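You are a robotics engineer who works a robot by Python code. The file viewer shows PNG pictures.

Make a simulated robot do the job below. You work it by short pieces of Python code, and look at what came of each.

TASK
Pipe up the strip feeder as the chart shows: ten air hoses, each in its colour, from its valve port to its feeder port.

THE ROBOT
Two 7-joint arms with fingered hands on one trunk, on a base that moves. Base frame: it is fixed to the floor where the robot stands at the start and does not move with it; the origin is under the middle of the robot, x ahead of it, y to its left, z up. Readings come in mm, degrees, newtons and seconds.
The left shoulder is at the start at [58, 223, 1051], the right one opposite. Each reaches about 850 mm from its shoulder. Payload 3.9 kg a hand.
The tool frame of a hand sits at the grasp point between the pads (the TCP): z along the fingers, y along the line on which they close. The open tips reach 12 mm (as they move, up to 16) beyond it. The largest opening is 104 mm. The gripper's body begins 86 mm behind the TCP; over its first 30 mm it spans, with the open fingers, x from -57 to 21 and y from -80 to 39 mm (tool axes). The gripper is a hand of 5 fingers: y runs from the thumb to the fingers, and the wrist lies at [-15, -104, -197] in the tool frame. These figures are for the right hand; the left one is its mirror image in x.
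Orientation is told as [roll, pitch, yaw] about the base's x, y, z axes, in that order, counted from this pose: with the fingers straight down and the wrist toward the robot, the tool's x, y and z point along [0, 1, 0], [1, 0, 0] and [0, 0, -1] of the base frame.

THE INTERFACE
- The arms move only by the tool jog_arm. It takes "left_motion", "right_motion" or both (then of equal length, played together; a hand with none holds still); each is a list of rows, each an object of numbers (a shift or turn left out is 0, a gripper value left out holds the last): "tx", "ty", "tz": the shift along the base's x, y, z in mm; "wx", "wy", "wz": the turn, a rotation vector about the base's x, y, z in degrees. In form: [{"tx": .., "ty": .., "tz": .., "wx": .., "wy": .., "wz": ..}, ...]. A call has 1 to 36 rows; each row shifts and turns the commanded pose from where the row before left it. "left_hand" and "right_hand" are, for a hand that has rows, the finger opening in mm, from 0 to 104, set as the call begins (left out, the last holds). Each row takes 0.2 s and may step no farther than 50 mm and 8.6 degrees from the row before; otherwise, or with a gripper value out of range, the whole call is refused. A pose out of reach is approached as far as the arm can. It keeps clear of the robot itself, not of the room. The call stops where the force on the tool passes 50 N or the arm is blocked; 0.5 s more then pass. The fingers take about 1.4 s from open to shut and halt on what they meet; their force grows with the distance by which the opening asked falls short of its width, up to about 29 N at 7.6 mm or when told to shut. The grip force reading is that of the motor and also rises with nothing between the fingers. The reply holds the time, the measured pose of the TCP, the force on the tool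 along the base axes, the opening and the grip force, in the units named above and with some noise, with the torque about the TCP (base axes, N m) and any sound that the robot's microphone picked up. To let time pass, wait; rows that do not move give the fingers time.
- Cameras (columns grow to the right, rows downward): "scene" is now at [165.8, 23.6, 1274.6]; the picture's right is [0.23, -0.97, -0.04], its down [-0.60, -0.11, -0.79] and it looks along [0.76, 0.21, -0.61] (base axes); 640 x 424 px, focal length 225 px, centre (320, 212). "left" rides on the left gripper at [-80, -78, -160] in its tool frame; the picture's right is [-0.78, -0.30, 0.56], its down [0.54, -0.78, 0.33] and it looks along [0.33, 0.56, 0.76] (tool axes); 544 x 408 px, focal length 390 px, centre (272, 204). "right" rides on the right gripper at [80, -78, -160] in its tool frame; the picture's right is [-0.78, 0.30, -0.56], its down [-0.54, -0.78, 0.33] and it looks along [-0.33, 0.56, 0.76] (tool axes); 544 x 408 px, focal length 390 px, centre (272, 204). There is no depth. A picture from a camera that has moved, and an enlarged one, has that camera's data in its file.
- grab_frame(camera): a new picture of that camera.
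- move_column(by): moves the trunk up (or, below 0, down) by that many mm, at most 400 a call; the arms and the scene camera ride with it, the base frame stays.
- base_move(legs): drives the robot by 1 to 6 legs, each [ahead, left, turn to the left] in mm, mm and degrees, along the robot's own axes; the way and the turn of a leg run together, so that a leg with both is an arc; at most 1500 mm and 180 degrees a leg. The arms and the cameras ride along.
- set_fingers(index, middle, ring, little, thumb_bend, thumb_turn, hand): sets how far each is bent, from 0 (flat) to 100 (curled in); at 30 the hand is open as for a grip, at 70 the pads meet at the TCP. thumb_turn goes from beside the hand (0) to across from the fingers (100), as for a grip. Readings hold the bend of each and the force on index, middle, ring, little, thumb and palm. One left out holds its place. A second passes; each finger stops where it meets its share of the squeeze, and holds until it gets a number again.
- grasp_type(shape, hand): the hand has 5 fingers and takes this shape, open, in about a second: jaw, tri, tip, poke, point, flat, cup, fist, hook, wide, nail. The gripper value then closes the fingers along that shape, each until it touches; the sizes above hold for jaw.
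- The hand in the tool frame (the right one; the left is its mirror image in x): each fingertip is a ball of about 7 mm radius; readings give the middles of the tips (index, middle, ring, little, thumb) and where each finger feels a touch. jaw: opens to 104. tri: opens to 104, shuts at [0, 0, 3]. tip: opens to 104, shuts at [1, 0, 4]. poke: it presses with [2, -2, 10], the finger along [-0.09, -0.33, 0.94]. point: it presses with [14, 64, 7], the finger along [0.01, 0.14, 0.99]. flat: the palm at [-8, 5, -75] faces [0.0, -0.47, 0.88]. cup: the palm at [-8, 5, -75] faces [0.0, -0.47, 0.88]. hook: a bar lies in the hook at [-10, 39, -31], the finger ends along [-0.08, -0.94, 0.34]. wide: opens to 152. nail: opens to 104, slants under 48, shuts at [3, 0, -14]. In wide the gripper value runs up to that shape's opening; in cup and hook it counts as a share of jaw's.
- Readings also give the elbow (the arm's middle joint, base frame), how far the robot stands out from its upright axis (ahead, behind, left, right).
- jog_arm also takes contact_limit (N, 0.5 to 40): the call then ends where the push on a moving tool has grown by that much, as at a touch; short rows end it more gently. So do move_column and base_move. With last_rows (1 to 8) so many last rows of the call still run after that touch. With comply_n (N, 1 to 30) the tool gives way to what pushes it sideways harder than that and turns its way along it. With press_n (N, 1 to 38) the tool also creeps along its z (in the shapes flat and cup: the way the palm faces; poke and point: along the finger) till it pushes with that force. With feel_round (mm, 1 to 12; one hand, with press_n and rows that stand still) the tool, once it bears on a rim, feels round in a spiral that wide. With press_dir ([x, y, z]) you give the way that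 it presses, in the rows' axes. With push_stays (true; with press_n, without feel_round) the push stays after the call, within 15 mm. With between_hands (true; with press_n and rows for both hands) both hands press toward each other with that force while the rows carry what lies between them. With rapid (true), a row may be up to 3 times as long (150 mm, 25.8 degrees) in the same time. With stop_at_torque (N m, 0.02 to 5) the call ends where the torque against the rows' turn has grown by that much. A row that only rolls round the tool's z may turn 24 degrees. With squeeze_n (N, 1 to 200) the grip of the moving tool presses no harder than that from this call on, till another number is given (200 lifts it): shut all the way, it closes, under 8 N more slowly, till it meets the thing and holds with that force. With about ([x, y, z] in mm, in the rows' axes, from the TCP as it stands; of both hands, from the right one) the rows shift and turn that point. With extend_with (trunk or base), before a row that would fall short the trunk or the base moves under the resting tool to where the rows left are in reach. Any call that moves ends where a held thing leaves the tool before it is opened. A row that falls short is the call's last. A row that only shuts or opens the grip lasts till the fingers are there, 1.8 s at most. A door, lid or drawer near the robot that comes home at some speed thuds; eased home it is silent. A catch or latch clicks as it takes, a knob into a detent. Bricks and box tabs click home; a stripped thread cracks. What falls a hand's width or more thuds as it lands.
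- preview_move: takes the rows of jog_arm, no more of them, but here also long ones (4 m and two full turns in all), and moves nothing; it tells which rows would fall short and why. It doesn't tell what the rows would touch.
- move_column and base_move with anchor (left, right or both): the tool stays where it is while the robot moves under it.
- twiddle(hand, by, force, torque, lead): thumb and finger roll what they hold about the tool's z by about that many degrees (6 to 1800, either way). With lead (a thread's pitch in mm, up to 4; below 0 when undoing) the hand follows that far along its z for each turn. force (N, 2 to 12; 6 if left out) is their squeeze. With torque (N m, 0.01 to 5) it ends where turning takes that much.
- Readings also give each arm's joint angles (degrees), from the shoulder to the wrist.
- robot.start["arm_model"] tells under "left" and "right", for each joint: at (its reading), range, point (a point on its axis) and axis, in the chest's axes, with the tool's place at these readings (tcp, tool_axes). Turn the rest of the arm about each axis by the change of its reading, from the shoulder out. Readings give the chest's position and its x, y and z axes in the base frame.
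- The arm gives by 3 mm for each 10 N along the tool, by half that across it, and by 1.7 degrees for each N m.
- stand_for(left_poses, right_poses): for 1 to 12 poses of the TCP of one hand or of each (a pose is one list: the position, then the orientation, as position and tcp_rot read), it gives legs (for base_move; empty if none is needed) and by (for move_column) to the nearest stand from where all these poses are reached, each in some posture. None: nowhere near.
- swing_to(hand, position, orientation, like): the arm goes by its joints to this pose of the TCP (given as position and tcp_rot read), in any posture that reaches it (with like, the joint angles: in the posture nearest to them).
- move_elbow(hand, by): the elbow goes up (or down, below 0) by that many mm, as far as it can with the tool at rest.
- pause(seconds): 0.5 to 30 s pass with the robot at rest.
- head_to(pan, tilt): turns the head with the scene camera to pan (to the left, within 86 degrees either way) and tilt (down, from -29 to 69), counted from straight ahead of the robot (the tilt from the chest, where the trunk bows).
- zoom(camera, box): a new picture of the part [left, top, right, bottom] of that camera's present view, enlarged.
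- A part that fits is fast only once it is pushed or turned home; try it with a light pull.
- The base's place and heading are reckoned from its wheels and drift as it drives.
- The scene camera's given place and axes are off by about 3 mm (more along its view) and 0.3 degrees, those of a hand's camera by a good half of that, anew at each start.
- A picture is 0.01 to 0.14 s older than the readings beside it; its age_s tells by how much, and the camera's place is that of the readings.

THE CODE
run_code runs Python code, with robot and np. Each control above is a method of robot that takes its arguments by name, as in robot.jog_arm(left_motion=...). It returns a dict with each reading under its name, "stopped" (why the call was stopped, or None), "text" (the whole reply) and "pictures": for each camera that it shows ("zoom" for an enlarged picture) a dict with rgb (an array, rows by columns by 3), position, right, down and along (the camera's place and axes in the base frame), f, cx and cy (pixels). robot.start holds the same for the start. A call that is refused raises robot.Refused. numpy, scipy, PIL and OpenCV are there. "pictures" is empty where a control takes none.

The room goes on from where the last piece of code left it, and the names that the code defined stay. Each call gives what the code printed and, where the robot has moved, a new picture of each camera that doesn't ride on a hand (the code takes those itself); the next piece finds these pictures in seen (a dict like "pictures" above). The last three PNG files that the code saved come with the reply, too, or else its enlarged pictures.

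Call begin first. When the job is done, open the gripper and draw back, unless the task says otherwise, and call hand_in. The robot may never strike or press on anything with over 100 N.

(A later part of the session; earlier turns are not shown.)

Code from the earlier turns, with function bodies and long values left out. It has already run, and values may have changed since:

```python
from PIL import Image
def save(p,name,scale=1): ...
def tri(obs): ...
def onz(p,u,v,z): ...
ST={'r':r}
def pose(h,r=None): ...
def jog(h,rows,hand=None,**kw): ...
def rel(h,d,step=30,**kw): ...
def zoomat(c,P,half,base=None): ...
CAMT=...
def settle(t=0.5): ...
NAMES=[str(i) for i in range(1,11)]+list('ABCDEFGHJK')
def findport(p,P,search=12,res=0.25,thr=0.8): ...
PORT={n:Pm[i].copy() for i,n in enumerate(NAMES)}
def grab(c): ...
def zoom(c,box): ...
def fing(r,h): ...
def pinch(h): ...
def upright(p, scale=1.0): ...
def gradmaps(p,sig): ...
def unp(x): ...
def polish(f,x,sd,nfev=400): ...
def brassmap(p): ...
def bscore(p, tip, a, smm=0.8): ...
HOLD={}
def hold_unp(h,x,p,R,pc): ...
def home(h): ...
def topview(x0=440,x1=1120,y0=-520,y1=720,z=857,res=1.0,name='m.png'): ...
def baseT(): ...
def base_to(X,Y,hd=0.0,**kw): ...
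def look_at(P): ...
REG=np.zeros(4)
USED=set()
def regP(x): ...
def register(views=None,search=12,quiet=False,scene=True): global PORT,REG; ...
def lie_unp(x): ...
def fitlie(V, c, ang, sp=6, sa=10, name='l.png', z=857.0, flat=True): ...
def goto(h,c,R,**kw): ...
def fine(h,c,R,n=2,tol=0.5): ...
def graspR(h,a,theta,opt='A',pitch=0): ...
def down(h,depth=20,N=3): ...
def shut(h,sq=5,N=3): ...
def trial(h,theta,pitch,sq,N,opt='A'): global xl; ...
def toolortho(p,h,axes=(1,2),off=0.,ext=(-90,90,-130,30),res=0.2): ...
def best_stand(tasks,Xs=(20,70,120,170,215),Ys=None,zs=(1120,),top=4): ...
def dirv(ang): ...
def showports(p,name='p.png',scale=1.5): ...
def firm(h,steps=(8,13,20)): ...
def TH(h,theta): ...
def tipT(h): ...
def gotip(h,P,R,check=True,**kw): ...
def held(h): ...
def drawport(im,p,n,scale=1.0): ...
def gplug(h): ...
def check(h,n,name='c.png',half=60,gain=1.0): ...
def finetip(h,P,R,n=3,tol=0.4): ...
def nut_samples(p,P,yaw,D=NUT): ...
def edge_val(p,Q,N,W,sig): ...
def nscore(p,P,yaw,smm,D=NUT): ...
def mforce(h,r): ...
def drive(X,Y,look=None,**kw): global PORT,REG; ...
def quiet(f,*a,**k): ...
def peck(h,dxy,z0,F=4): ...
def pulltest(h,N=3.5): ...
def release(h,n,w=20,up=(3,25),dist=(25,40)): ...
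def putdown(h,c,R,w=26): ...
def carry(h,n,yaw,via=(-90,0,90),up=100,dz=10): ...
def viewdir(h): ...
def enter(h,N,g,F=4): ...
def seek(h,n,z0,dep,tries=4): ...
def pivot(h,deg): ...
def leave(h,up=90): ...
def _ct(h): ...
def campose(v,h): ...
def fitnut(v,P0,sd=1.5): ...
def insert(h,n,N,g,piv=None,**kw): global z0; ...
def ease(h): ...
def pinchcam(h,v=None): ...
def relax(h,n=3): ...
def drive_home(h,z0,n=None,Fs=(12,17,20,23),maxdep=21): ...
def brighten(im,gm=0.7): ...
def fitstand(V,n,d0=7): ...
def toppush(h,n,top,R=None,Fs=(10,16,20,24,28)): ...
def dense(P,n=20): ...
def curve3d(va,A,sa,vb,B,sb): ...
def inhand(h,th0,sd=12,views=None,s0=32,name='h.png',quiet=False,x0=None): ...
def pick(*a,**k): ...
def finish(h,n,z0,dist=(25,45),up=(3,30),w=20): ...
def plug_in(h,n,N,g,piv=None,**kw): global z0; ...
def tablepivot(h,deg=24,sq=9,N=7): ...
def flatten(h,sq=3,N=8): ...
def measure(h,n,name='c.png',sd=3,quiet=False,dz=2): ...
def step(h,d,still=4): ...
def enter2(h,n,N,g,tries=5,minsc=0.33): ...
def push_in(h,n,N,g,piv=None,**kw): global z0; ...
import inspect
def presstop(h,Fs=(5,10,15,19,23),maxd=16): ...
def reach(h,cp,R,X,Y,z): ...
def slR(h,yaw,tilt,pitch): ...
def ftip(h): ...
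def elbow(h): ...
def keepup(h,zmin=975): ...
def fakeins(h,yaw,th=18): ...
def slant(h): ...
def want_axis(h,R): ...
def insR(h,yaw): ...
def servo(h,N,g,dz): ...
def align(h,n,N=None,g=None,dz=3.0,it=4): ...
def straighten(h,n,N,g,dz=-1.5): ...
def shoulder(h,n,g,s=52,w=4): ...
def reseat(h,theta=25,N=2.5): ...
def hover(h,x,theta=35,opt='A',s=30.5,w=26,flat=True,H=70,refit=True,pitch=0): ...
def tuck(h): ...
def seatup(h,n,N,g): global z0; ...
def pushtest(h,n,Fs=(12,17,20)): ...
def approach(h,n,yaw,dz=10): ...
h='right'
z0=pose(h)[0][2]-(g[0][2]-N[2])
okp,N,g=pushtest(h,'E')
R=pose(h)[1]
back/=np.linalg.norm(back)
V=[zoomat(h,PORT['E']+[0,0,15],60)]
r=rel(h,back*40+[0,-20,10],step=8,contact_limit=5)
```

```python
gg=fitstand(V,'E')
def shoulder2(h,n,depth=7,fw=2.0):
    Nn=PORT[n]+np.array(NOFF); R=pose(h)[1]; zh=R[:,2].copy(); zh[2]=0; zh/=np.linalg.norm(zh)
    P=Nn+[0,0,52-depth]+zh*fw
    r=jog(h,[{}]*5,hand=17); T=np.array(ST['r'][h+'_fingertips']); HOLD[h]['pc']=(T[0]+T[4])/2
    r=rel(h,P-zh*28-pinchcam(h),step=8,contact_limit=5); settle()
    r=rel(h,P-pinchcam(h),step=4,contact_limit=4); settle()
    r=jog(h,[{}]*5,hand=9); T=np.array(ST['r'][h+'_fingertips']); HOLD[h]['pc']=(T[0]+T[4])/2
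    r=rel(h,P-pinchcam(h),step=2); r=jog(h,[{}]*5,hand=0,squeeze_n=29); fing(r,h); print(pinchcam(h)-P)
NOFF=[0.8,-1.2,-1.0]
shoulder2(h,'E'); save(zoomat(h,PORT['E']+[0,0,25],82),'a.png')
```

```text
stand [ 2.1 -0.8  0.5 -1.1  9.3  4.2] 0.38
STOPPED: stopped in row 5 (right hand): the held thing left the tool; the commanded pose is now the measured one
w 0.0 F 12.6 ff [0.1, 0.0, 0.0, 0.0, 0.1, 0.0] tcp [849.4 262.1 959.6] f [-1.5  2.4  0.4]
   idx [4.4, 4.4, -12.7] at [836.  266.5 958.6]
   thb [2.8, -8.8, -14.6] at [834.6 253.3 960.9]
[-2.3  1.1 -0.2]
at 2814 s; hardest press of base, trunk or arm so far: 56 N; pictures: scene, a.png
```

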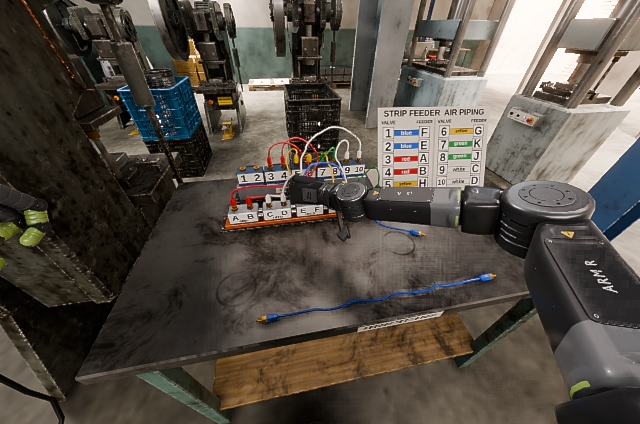

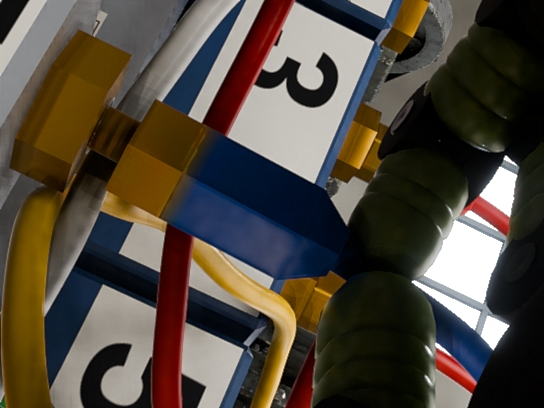

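```python
sn=presstop(h,Fs=(5,10,15,19,22,25),maxd=12); fing(ST['r'],h); print(pinchcam(h)-PORT['E'],sn)
save(zoomat(h,PORT['E']+[0,0,25],82),'a.png')
```

```text
5 0.0 [-0.4  0.8  3.7] None [1.1, 0.0, 0.0, 0.1, 0.0, 0.1] None
10 -0.5 [-0.1  0.6  9.1] None [2.4, 0.1, 0.0, 0.0, 0.0, 0.0] None
15 1.1 [-0.4  0.6 14. ] None [4.1, 0.1, 0.0, 0.0, 0.1, 0.0] None
19 2.0 [-0.3  1.2 18.1] None [6.1, 0.1, 0.0, 0.1, 0.4, 0.0] None
SOUND heard snap
22 6.6 [-0.   1.7 19.6] snap [7.2, 0.0, 0.0, 0.0, 0.7, 0.0] None
w 0.0 F 29.0 ff [7.2, 0.0, 0.0, 0.0, 0.7, 0.0] tcp [847.5 263.7 952.8] f [ 0.2  1.9 21.2]
   idx [3.4, 5.9, -14.2] at [832.9 269.7 953. ] touch [7.8, 5.0, -13.8] d [-0.7 -1.  -4.3]
   thb [2.0, -8.2, -16.3] at [831.2 255.6 955.1] touch [7.7, -3.6, -13.9] d [ 0.9  4.5 -6.2]
[ 1.7  0.5 36.9] True
at 2825 s; hardest press of base, trunk or arm so far: 56 N; pictures: scene, a.png
```

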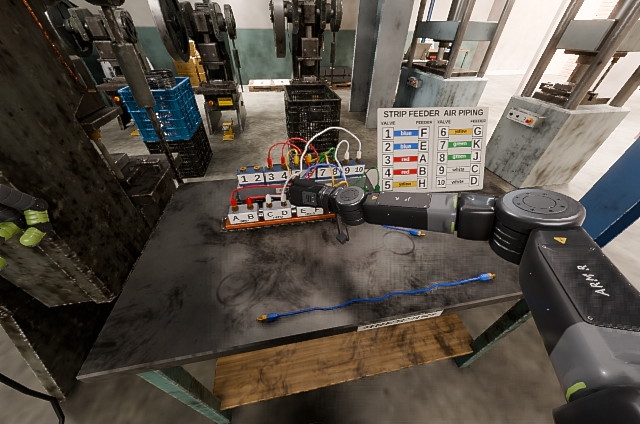

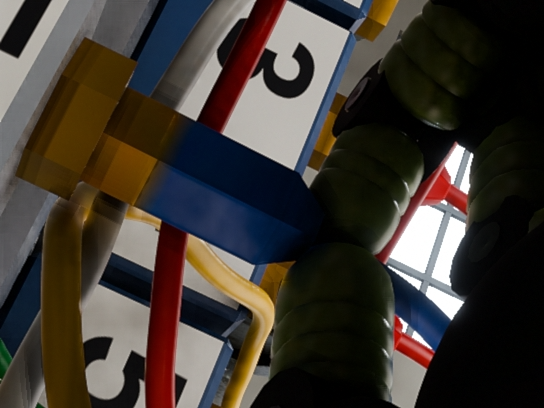

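```python
USED.add('E'); ease(h); r=jog(h,[{}]*5,hand=21)
R=pose(h)[1]; zh=R[:,2].copy(); zh[2]=0; zh/=np.linalg.norm(zh)
T=np.array(ST['r'][h+'_fingertips']); HOLD[h]['pc']=(T[0]+T[4])/2
P=PORT['E']+np.array(NOFF)+[0,0,20]-zh*4
e=P-pinchcam(h); rel(h,[e[0],e[1],0],step=3); r=rel(h,[0,0,e[2]],step=3,contact_limit=4); settle()
r=jog(h,[{}]*8,hand=0,squeeze_n=8); r=jog(h,[{}]*5,hand=0,squeeze_n=18); fing(r,h)
print(pulltest(h)); v=zoomat(h,PORT['E']+[0,0,15],70); save(v,'a.png')
release(h,'E',w=20,dist=(25,45),up=(4,30))
```

```text
eased [0.6 2.  0.7]
w 8.9 F 17.5 ff [19.2, 0.0, 0.0, 0.0, 14.4, 0.1] tcp [844.7 263.2 935.4] f [1.7 3.7 3. ]
   idx [6.3, 13.1, -13.2] at [830.3 276.2 932.6] touch [9.4, 8.0, -7.1] d [ 5.1 -5.2 -4.5]
   thb [4.0, -11.4, -14.9] at [829.3 251.8 935.6] touch [8.3, -6.2, -9.6] d [ 4.   5.1 -5.6]
pull [ 0.1  1.1 -8.6] steps 3
True
at 2850 s; hardest press of base, trunk or arm so far: 56 N; pictures: scene, a.png
```

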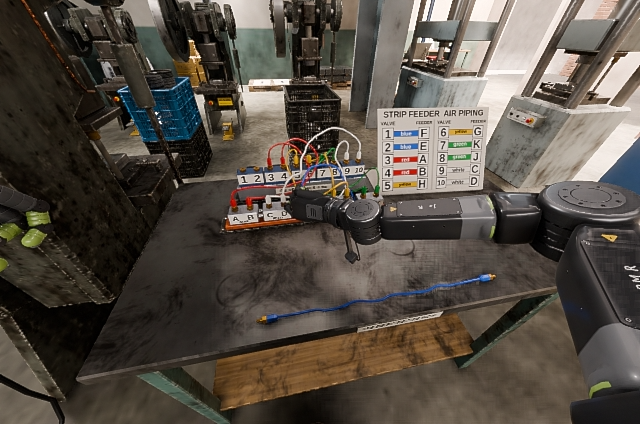

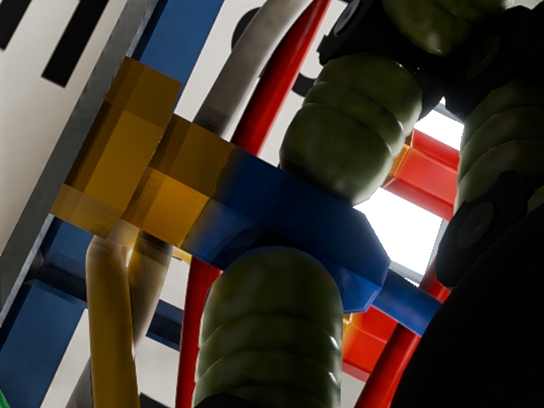

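```python
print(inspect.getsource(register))
leave('right'); home('left'); look_at([720,-20,860]); settle()
xl=fitlie([zoomat('scene',[712,-50,857],53)],[712,-50],-95,sp=15); c0=xl[:3].copy(); reg0=REG.copy()
drive(110,-90,look=[800,150,880]); d=(REG-reg0)[:2]; print(d)
h='left'
okp=pick(h,c0[:2]+d,c0[2],theta=25,s=32); print(okp,elbow(h))
```

```text
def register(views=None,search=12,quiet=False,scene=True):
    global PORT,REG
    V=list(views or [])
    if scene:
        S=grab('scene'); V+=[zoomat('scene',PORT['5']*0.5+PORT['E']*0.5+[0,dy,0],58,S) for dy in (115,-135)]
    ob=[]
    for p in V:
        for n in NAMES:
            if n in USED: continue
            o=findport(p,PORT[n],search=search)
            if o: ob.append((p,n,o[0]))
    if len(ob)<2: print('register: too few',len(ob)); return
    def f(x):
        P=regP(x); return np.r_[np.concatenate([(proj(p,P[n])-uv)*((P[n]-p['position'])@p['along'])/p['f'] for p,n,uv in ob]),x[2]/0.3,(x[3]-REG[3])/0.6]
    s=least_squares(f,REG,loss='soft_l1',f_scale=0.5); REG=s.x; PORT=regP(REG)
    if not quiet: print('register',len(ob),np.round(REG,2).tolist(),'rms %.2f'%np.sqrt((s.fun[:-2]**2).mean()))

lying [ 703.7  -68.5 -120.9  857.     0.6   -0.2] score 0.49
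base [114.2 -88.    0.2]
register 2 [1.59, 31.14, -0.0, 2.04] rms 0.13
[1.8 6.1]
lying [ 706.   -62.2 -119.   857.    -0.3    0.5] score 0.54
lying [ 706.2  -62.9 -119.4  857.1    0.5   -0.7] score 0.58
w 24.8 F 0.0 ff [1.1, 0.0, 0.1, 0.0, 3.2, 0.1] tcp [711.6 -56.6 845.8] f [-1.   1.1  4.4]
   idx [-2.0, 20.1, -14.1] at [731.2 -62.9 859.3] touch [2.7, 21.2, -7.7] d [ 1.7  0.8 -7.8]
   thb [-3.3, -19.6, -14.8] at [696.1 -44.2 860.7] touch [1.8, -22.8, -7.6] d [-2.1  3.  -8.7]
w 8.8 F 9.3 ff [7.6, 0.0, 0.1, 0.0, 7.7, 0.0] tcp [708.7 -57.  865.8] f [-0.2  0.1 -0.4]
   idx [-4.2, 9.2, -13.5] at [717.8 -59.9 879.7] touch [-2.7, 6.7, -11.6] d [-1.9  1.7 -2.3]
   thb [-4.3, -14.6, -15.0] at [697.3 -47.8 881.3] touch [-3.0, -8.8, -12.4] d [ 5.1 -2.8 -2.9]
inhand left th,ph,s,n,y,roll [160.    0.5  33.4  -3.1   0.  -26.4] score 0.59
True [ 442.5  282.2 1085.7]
at 2885 s; hardest press of base, trunk or arm so far: 56 N; pictures: scene, pk.png
```

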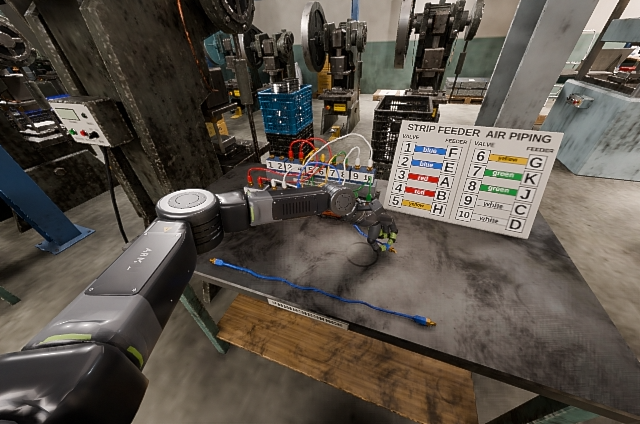

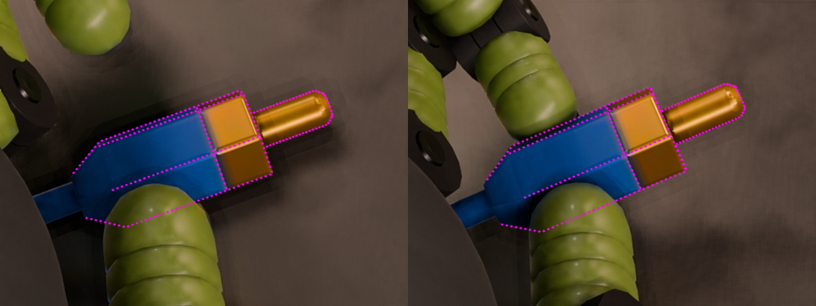

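```python
THMIN=15.
c=pinch(h); R=pose(h)[1]
goto(h,c+[-5,20,140],R,step=10); keepup(h,1060)
goto(h,[720,30,1270],insR(h,60),step=12,astep=4); print(held(h),elbow(h))
drive(208,265,look=[900,330,980]); print(held(h),pinch(h),elbow(h))
goto(h,[920,350,1260],insR(h,90),step=10,astep=4); settle(1); v1=zoom('scene',[200,40,480,290])
quiet(inhand,h,HOLD[h]['x'][0],x0=HOLD[h]['x'],s0=33,sd=10,name=None); print(HOLD[h]['x'],HOLD[h]['score'])
R=insR(h,98); gotip(h,PORT['2']+[0,10,120],R,step=10,astep=3); settle(1); v2=zoom('scene',[200,40,480,290])
Image.fromarray(np.hstack([v1['rgb'],v2['rgb']])).save('a.png'); upright(grab(h)).save('b.png')
```

```text
True [ 368.7  292.  1303.3]
base [208.3 257.1   0.4]
register 2 [-0.56, 23.82, -0.0, 2.04] rms 0.02
True [ 812.5  374.7 1269.4] [ 460.4  640.6 1299.8]
[172.2   1.9  33.5  -5.3  -0.5  28.2] 0.5610099198893855
at 2908 s; hardest press of base, trunk or arm so far: 56 N; pictures: scene, a.png, b.png
```

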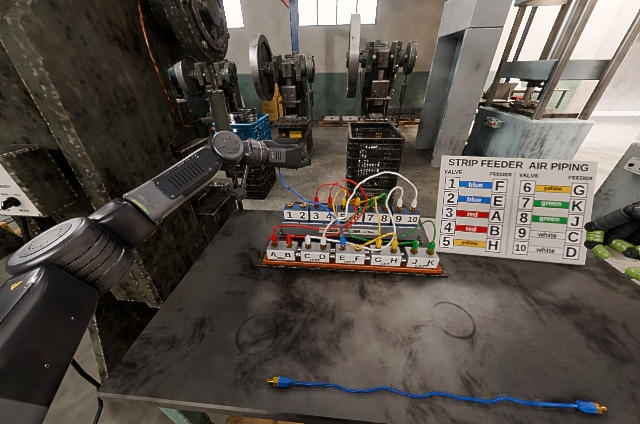

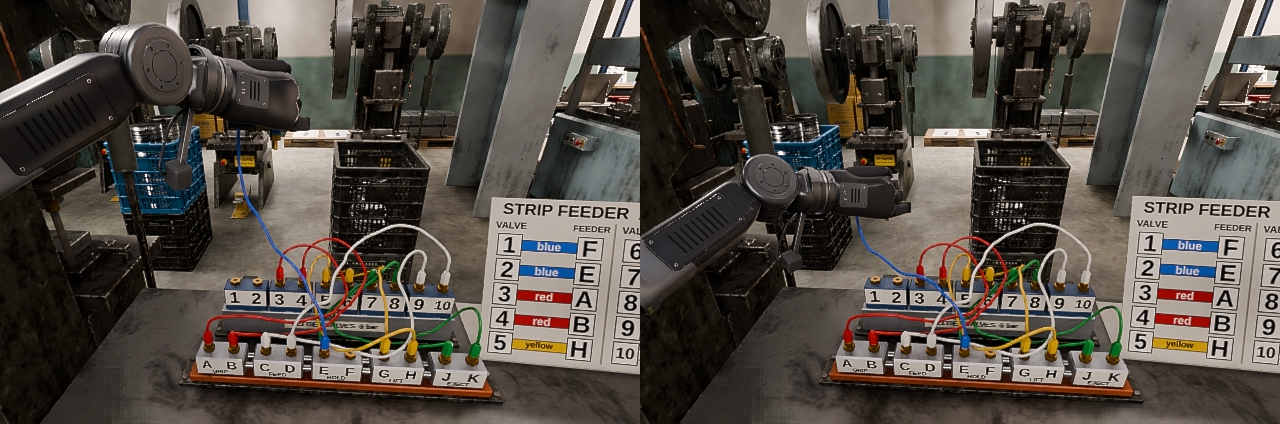

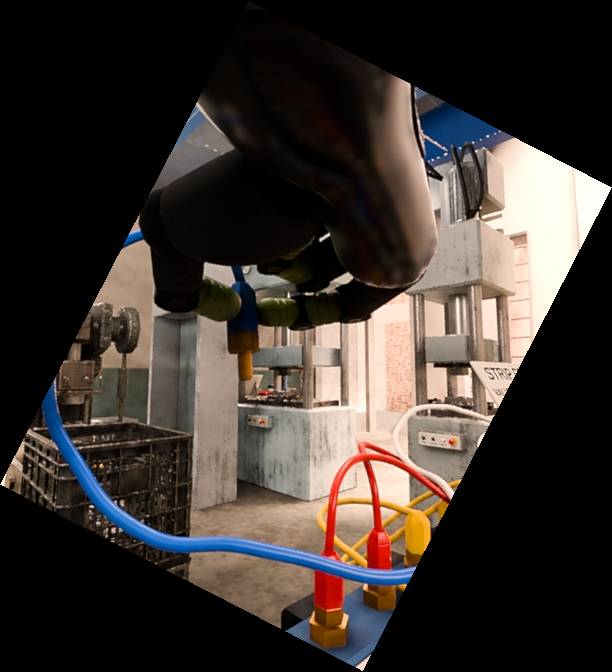

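```python
goto(h,[900,440,1200],R,step=10); goto(h,[760,560,1190],R,step=10); settle(1); a=upright(grab(h)); v1=zoom('scene',[140,40,460,290]); print(elbow(h),ST['r']['left_force'])
goto(h,[860,560,1130],R,step=10); goto(h,[955,500,1100],R,step=10); settle(1); b=upright(grab(h)); v2=zoom('scene',[140,40,460,290])
Image.fromarray(np.hstack([np.array(a.resize((600,650))),np.array(b.resize((600,650)))])).save('a.png'); Image.fromarray(np.hstack([v1['rgb'],v2['rgb']])).save('b.png')
```

```text
[ 349.7  792.1 1134.8] [0.7, 0.1, -0.4]
at 2924 s; hardest press of base, trunk or arm so far: 56 N; pictures: scene, a.png, b.png
```

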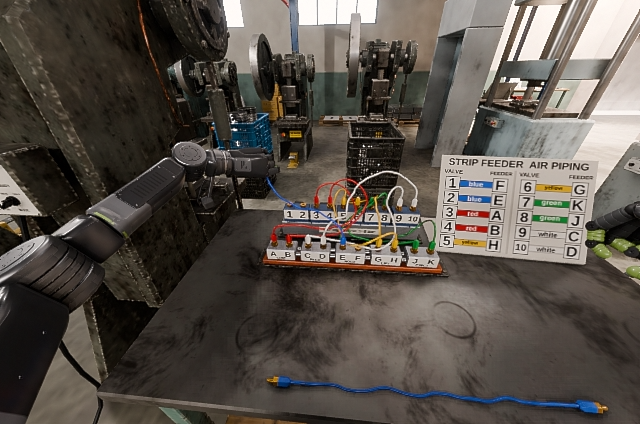

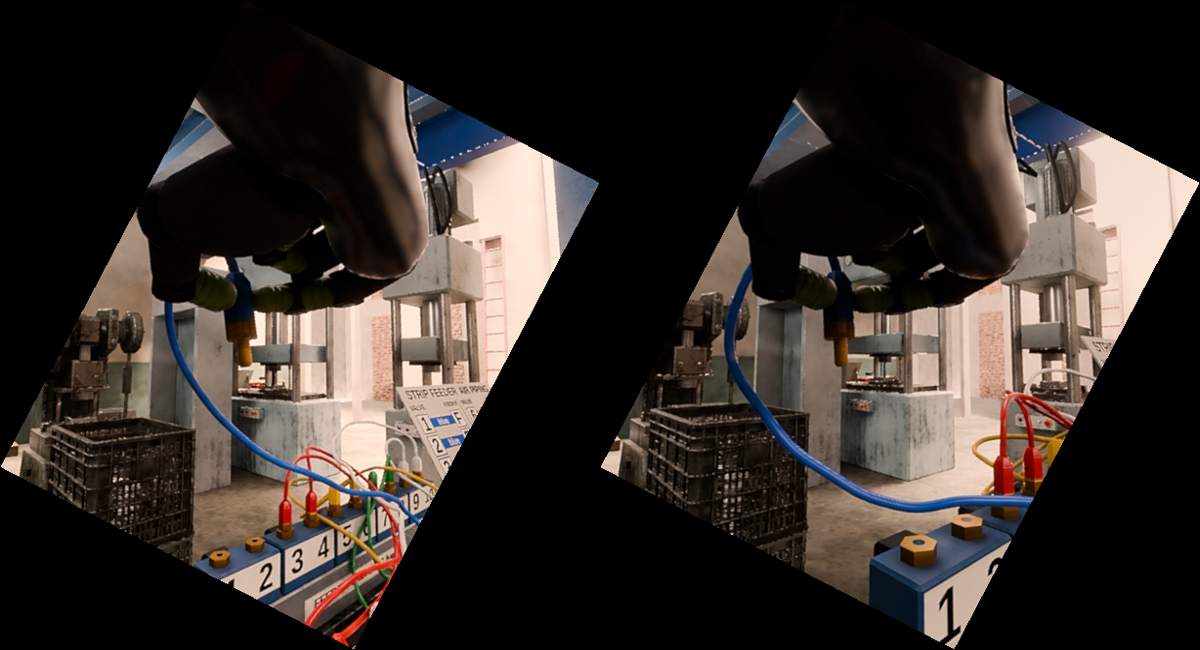

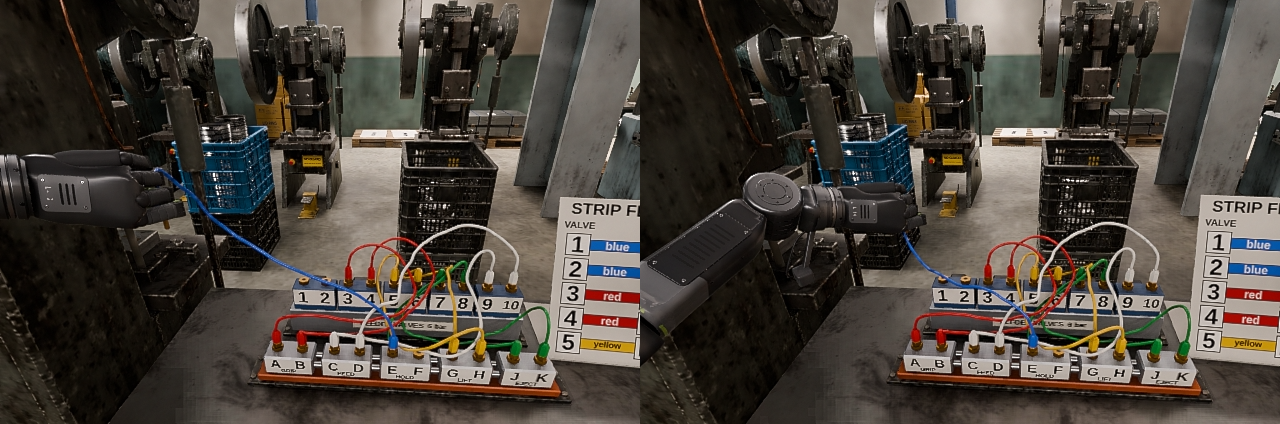

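```python
quiet(inhand,h,HOLD[h]['x'][0],x0=HOLD[h]['x'],s0=33,sd=8,name=None); print(HOLD[h]['x'],HOLD[h]['score'])
R=insR(h,101); gotip(h,PORT['2']+[-12,105,45],R,step=8,contact_limit=4); gotip(h,PORT['2']+[-12,95,10],R,step=6,contact_limit=4); settle(); a=upright(grab(h))
gotip(h,PORT['2']+[-8,30,9],R,step=5,contact_limit=4); settle(); b=upright(grab(h)); print(ST['r']['left_force'],(pose(h)[0]+pose(h)[1]@CAMT[h]['p'])-PORT['A'])
Image.fromarray(np.hstack([np.array(a.resize((600,650))),np.array(b.resize((600,650)))])).save('a.png')
```

```text
[170.4   3.9  33.7  -4.9  -0.9  28.3] 0.5392405223034056
[1.0, 0.3, 0.1] [-15.3  74.1  65.3]
at 2933 s; hardest press of base, trunk or arm so far: 56 N; pictures: scene, a.png
```

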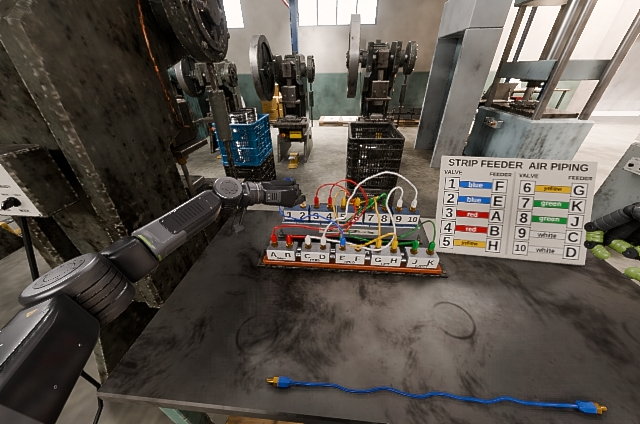

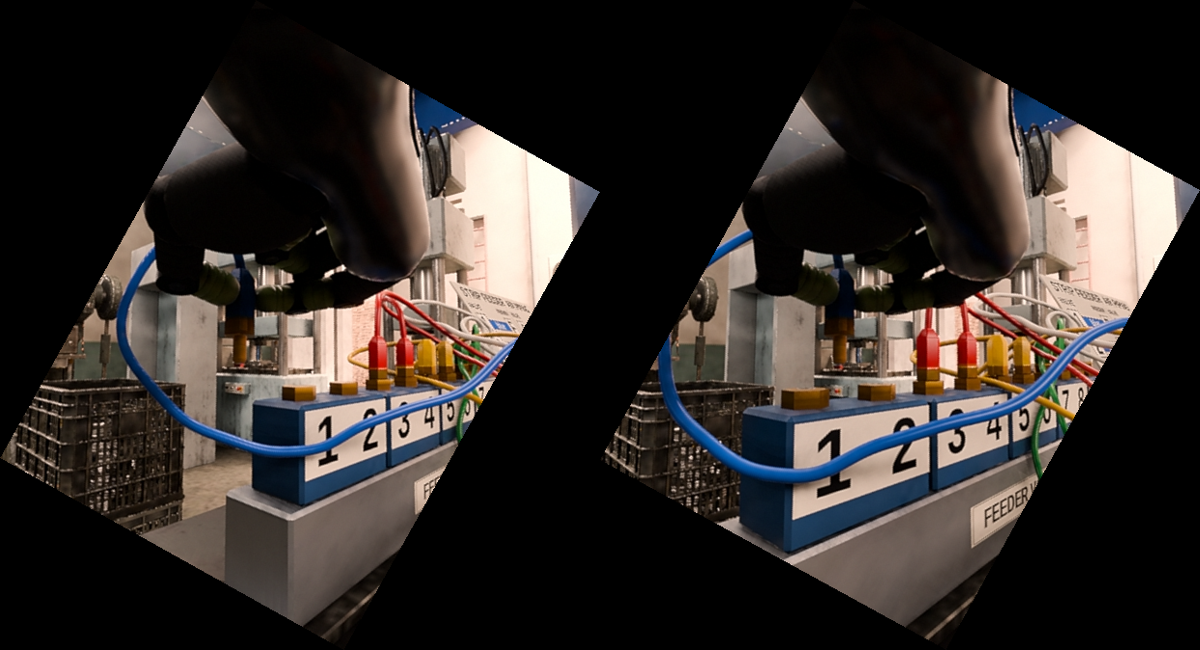

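```python
okk,N,g=approach(h,'2',101,dz=9); print(okk)
inn=False
if okk: inn,N,g=enter2(h,'2',N,g,tries=3); print(inn)
if inn: N,g=seatup(h,'2',N,g)
upright(grab(h)).save('a.png')
```

```text
F [0.0, 0.1, 0.2] cam [820. 509. 983.]
hold [169.5   3.9  33.4  -5.7  -0.3  28.1] 0.51 | nut [-0.6 -0.9 -2.5] 0.49 | tip [ 1.3 -0.1 10.5] ax [-4.1  1.1]
hold [169.5   3.8  33.5  -5.6  -0.3  28.1] 0.51 | nut [ 0.  -0.1 -0.3] 0.48 | tip [-0.4 -0.8  3.2] ax [-4.   1.3]
hold [169.4   3.8  33.6  -5.4  -0.4  28.1] 0.51 | nut [-0.3 -0.5 -1. ] 0.48 | tip [ 0.8 -0.9  3. ] ax [-3.9  1.3]
True
hold [169.6   3.8  33.6  -5.4  -0.4  28.1] 0.52 | nut [-0.1 -0.3 -1.2] 0.47 | tip [1.7 0.  1.5] ax [-4.2  1.3]
hold [170.7   2.   33.   -5.5  -0.4  27.9] 0.43 | nut [ 0.  -0.2 -1.8] 0.46 | tip [ 0.4 -0.3 -2.7] ax [-4.7  3.2]
  try 0 depth 2.7 F [0.4 0.4 2.6]
True
F [ 2.5 -0.7  3. ]
hold [161.7   4.7  33.5  -5.6   0.   27.2] 0.44 | nut [-0.1 -0.9 -0.9] 0.48 | tip [ 3.1 -2.4 -2.9] ax [ 3.6 -1.3]
depth 6.8 [ 2.1 -1.3  4.1]
hold [161.7   4.6  33.4  -5.2  -0.   27.2] 0.39 | nut [ 1.   0.2 -2.3] 0.51 | tip [ 2.5 -1.9 -5.9] ax [ 3.7 -1.2]
at 2946 s; hardest press of base, trunk or arm so far: 56 N; pictures: scene, c.png, a.png
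```

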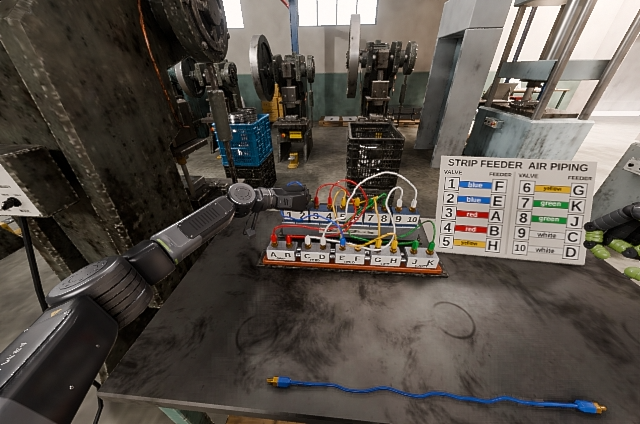

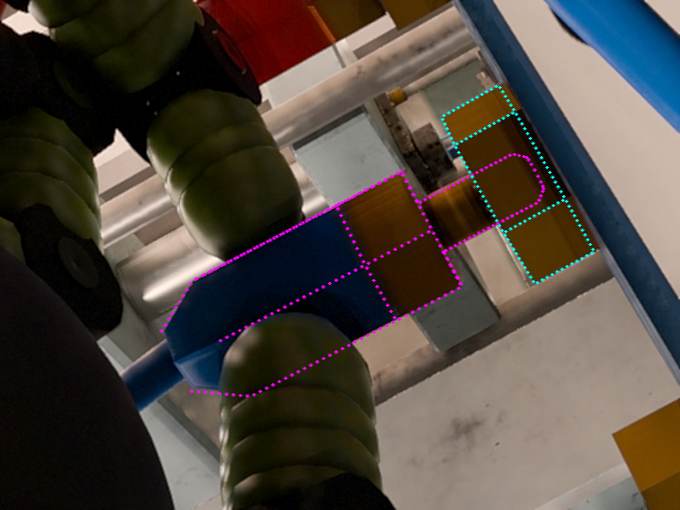

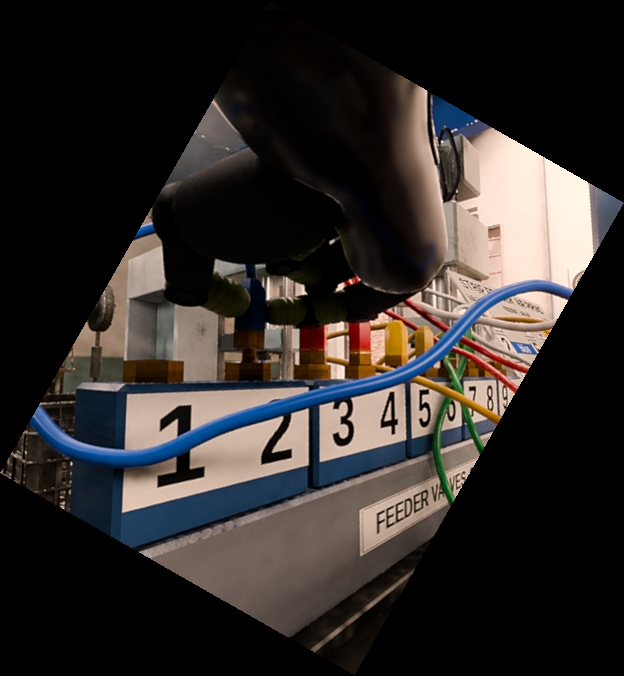

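```python
r=step(h,[0.5,-0.3,0])
okp,N,g=pushtest(h,'2'); print(okp)
```

```text
push 12 depth 9.8 [ 0.9  0.6 11.5] 26.3 27.3
SOUND heard snap
push 17 depth 13.3 [ 1.1  0.6 13.1] 27.2 29.1
snap True
pull [ 0.1  0.8 -4.1] steps 6
hold [157.    9.9  34.3  -6.2  -0.2  26.8] 0.29 | nut [ 0.6 -0.4 -2.4] 0.46 | tip [  6.5  -5.2 -11.1] ax [ 6.8 -7.4]
True
at 2960 s; hardest press of base, trunk or arm so far: 56 N; pictures: scene, c.png
```

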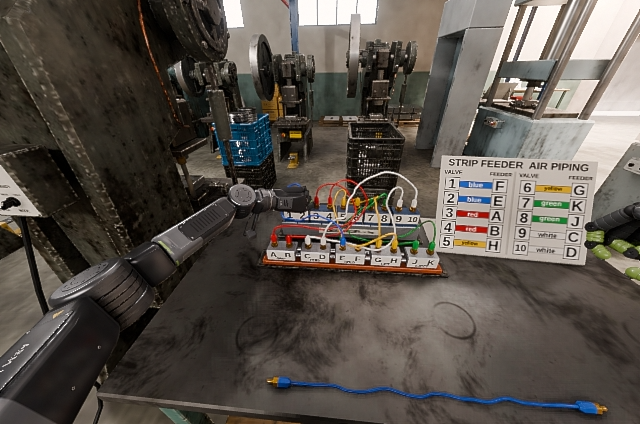

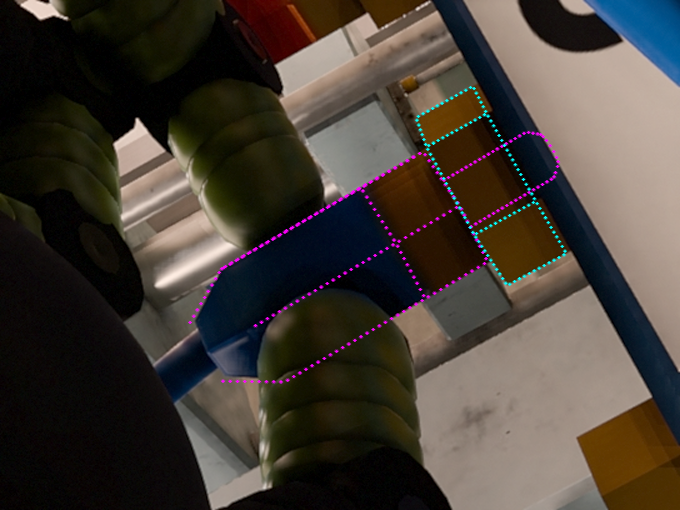

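```python
release(h,'2',w=20,dist=(25,30),up=(4,15)); settle(); a=upright(grab(h))
r=rel(h,[-30,15,50],step=10,contact_limit=4); settle(); b=upright(grab(h))
Image.fromarray(np.hstack([np.array(a.resize((600,650))),np.array(b.resize((600,650)))])).save('a.png')
```

```text
at 2971 s; hardest press of base, trunk or arm so far: 56 N; pictures: scene, a.png
```

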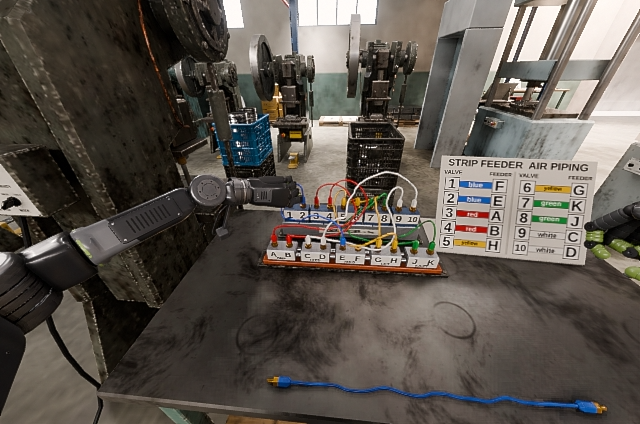

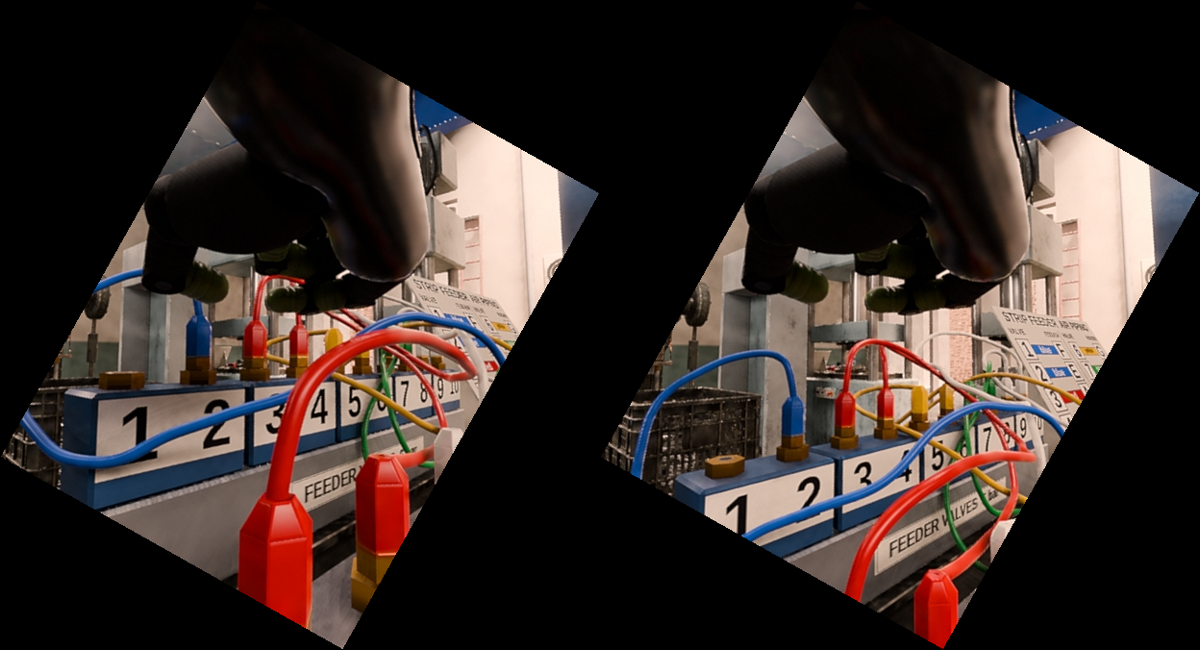

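```python
leave('left'); tuck('left')
drive(30,400,look=[800,320,900]); look_at([560,380,860]); settle()
xl=fitlie([zoomat('scene',[514,372,857],53)],[514,372],90,sp=12)
h='right'
okp=pick(h,xl[:2],xl[2],theta=25,s=32); print(okp,elbow(h))
```

```text
base [ 29.7 401.8   0.4]
register: too few 1
register: too few 1
lying [517.3 366.8  92.9 857.   -0.2  -1.6] score 0.54
lying [517.2 366.7  93.1 857.   -0.1  -1.4] score 0.54
lying [515.5 367.   93.  857.2   0.    3.6] score 0.58
w 24.9 F 0.0 ff [1.0, 0.0, 0.0, 0.1, 3.0, 0.0] tcp [518.7 360.  844.5] f [ 0.3 -0.9  3.9]
   idx [2.0, 20.7, -13.7] at [539.6 357.2 857.7] touch [-2.7, 19.8, -7.3] d [-0.8 -1.6 -7.8]
   thb [1.8, -20.8, -14.4] at [498.2 354.4 858.3] touch [-1.7, -21.9, -7.5] d [-1.1 -0.3 -7.7]
w 8.5 F 8.9 ff [7.8, 0.0, 0.1, 0.0, 8.4, 0.0] tcp [520.3 360.7 865.8] f [ 0.1 -0.   0.4]
   idx [2.9, 11.4, -14.2] at [531.9 357.9 879.8] touch [2.7, 6.8, -12.0] d [-4.6  0.5 -2.1]
   thb [2.3, -14.4, -14.7] at [506.2 355.7 880.2] touch [3.6, -9.1, -11.6] d [ 5.1  2.8 -2.3]
inhand right th,ph,s,n,y,roll [21.3 -0.8 31.1  4.6 -1.6 25.2] score 0.60
True [ 333.   -13.1 1144.9]
at 3005 s; hardest press of base, trunk or arm so far: 56 N; pictures: scene, pk.png
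```

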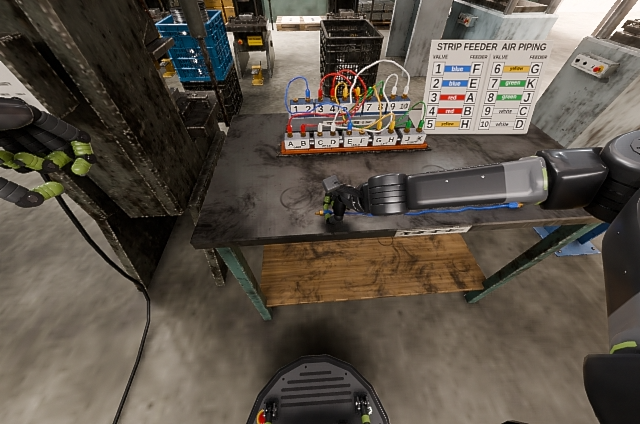

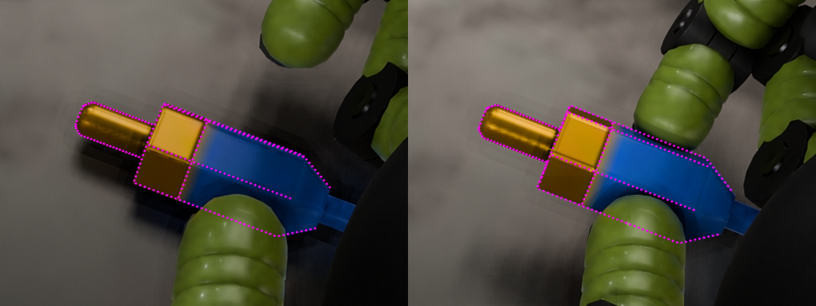

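```python
THMIN=15.
R=pose(h)[1]; goto(h,[590,490,940],R,step=10)
goto(h,[600,430,1030],insR(h,55),step=10,astep=4); print(held(h),elbow(h))
def reg1(search=12):
    global PORT,REG
    S=grab('scene'); ds=[]
    for n in NAMES:
        if n in USED: continue
        p=zoomat('scene',PORT[n],45,S); o=findport(p,PORT[n],search=search)
        if o: d=onz(p,o[0][0],o[0][1],PORT[n][2])-PORT[n]; print(n,d.round(1)); ds.append(d)
    if ds: REG=REG+np.r_[np.mean(ds,0)[:2],0,0]; PORT=regP(REG)
    print(REG)
drive(155,285,look=[850,260,920]); reg1(); print(held(h),pinch(h),elbow(h))
save(zoomat('scene',PORT['F']+[0,0,20],50),'a.png')
```

```text
True [ 371.9  158.5 1240.6]
base [153.6 287.6   0.5]
register: too few 1
register: too few 1
1 [1.4 0.9 0. ]
[ 0.9 24.1 -0.   2. ]
True [ 720.7  314.3 1031.4] [ 493.9   45.1 1237.5]
at 3019 s; hardest press of base, trunk or arm so far: 56 N; pictures: scene, a.png
```

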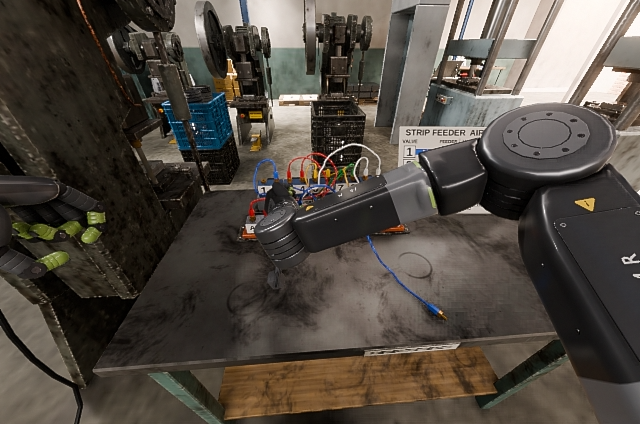

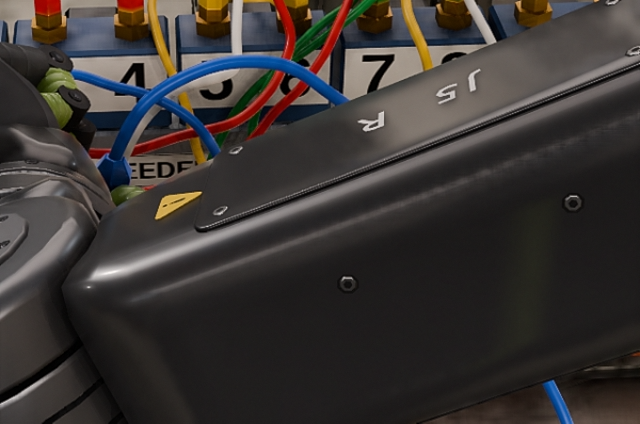

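```python
quiet(inhand,h,HOLD[h]['x'][0],x0=HOLD[h]['x'],s0=31,sd=10,name=None); print(HOLD[h]['x'],HOLD[h]['score'])
R=insR(h,98); gotip(h,PORT['F']+[-60,0,60],R,step=8,astep=3); gotip(h,PORT['F']+[-45,0,14],R,step=6,contact_limit=4); settle(1)
quiet(inhand,h,HOLD[h]['x'][0],x0=HOLD[h]['x'],s0=31,sd=8,name=None); print(HOLD[h]['x'],HOLD[h]['score'])
upright(grab(h)).save('a.png'); save(zoomat(h,PORT['F']+[0,0,10],100),'b.png')
```

```text
[ 11.1   4.4  30.6   5.8  -2.1 -27.8] 0.529864568479028
[ 11.6   3.5  30.7   5.4  -1.9 -27.8] 0.5835424489202299
at 3027 s; hardest press of base, trunk or arm so far: 56 N; pictures: scene, a.png, b.png
```

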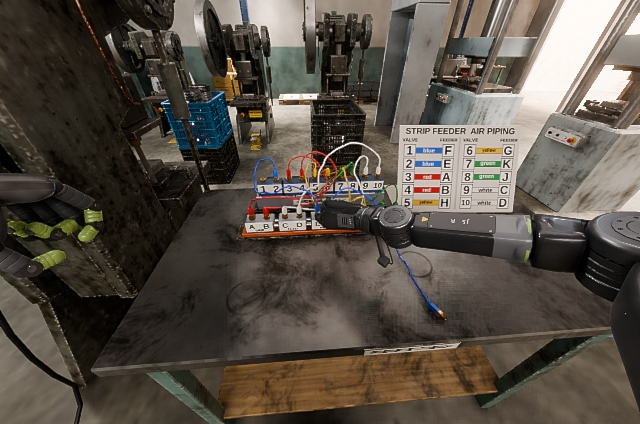

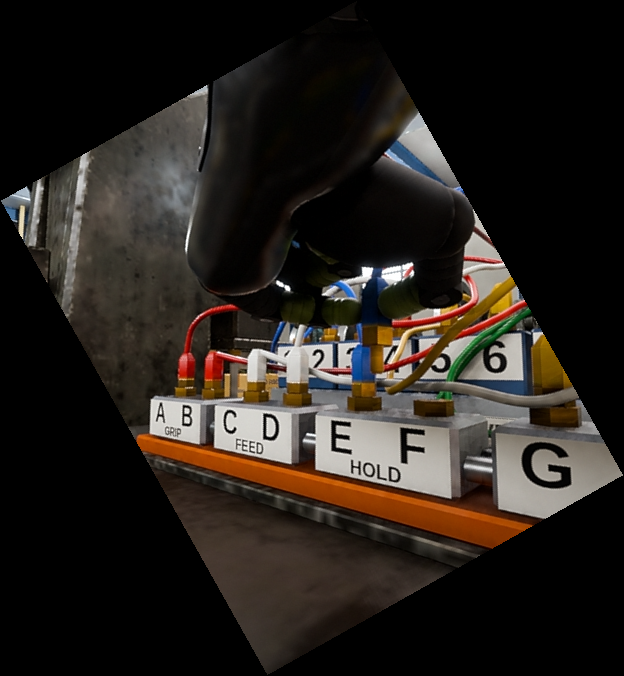

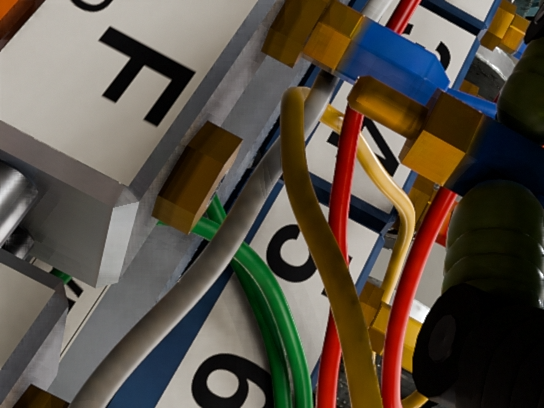

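```python
va=zoomat(h,PORT['F']+[0,0,10],100)
gotip(h,PORT['F']+[-50,0,75],R,step=8,contact_limit=4); settle(1)
vb=zoomat(h,PORT['F']+[0,0,10],100)
Image.fromarray(brighten(np.hstack([va['rgb'],vb['rgb']]))).save('a.png')
```

```text
at 3031 s; hardest press of base, trunk or arm so far: 56 N; pictures: scene, a.png
```

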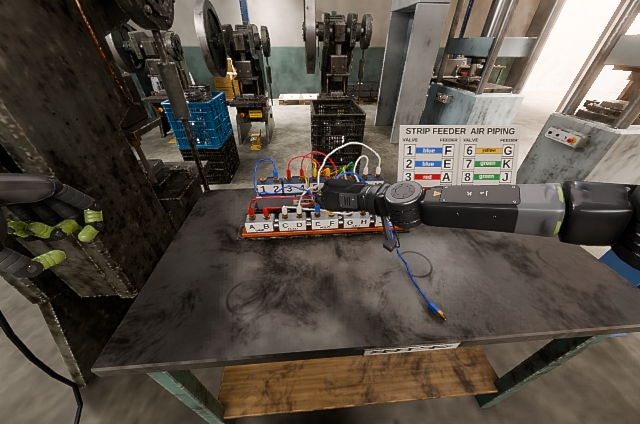

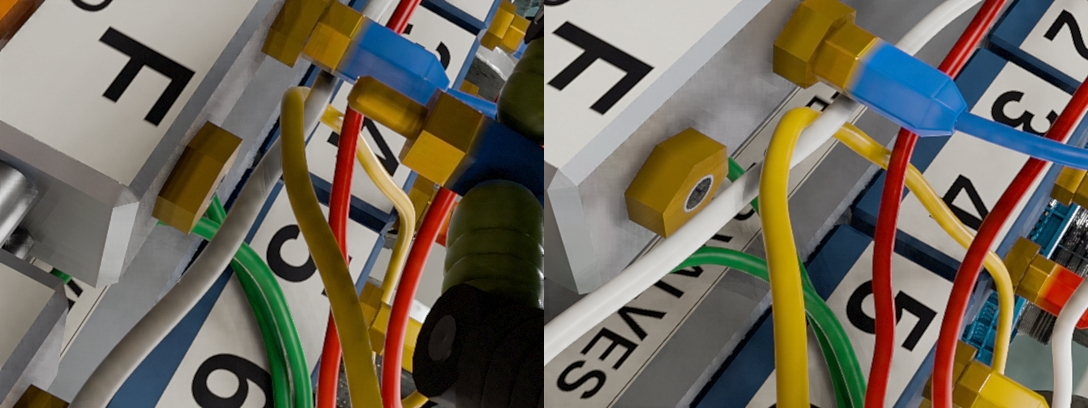

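```python
Nf,e=tri([(va,222,188),(vb,701-544,194)]); print('nut',Nf-PORT['F'],e)
WA=[(322,88),(295,140),(268,172),(240,220),(205,275),(165,315),(125,350),(90,395)]
WB=[(850-544,103),(800-544,148),(750-544,185),(710-544,220),(665-544,258),(610-544,300),(550-544,335)]
YA=[(295,100),(295,150),(303,200),(325,255),(345,310),(365,390)]
YB=[(800-544,118),(780-544,150),(772-544,190),(782-544,260),(790-544,320),(792-544,400)]
def c3(A,B):
    Bd,t=dense(B); out=[]
    for a in A:
        c=[tri([(va,*a),(vb,*b)]) for b in Bd]; X,e=min(c,key=lambda z:z[1][0]); out.append(np.r_[X-PORT['F'],e[0]])
    return np.array(out).round(1)
print(c3(WA,WB)); print(c3(YA,YB))
```

```text
nut [ 9.7  2.7 -0.6] [0.11899492720368768, 0.11899492720377088]
[[ 21.1  42.4   6.    0.1]
 [ 11.5  21.4   7.1   0. ]
 [  9.7  10.7   5.7   0.1]
 [  4.9  -3.7   6.1   0. ]
 [  0.3 -18.5   6.    0.1]
 [  2.2 -27.4   3.4   0. ]
 [  1.8 -36.    0.7   0.1]
 [  2.6 -40.6  -0.    3.8]]
[[ 13.1  31.1   2.5   0.1]
 [  1.2  13.5   8.5   0. ]
 [ -2.5   2.7  14.9   0.1]
 [ -6.7  -7.5  23.5   0.1]
 [-10.6 -16.6  31.1   0.1]
 [-12.4 -28.5  40.1   0.1]]
at 3031 s; hardest press of base, trunk or arm so far: 56 N; pictures: none, as the robot has not moved
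```

```python
R=insR(h,98); gotip(h,PORT['F']+[-45,-5,20],R,step=8,contact_limit=4); gotip(h,PORT['F']+[-32,-8,5],R,step=5,contact_limit=4); settle(1)
N,g=measure(h,'F',sd=4); 
e=N+[-30,-8,2.5]-g[0]; step(h,e)
r=rel(h,[38,0,0],step=3,contact_limit=4); settle(); v1=zoomat(h,PORT['F']+[0,0,12],82); print(ST['r']['right_force'])
r=rel(h,[-2,8,0],step=2,contact_limit=4); r=rel(h,[-5,0,0],step=2); settle(); 
N,g=measure(h,'F',sd=4); save(v1,'a.png')
```

```text
hold [  9.7  -0.   30.5   6.2  -1.2 -27.5] 0.53 | nut [ 1.4 -2.4 -1.3] 0.50 | tip [-32.1  -4.7   4.9] ax [-4.8 -4. ]
[-0.7, 0.5, -0.5]
hold [  8.9   1.2  30.6   6.1  -1.4 -28.4] 0.54 | nut [ 1.7 -2.5 -1.3] 0.47 | tip [-0.   1.4  2.9] ax [-5.7 -3. ]
at 3044 s; hardest press of base, trunk or arm so far: 56 N; pictures: scene, c.png, a.png
```

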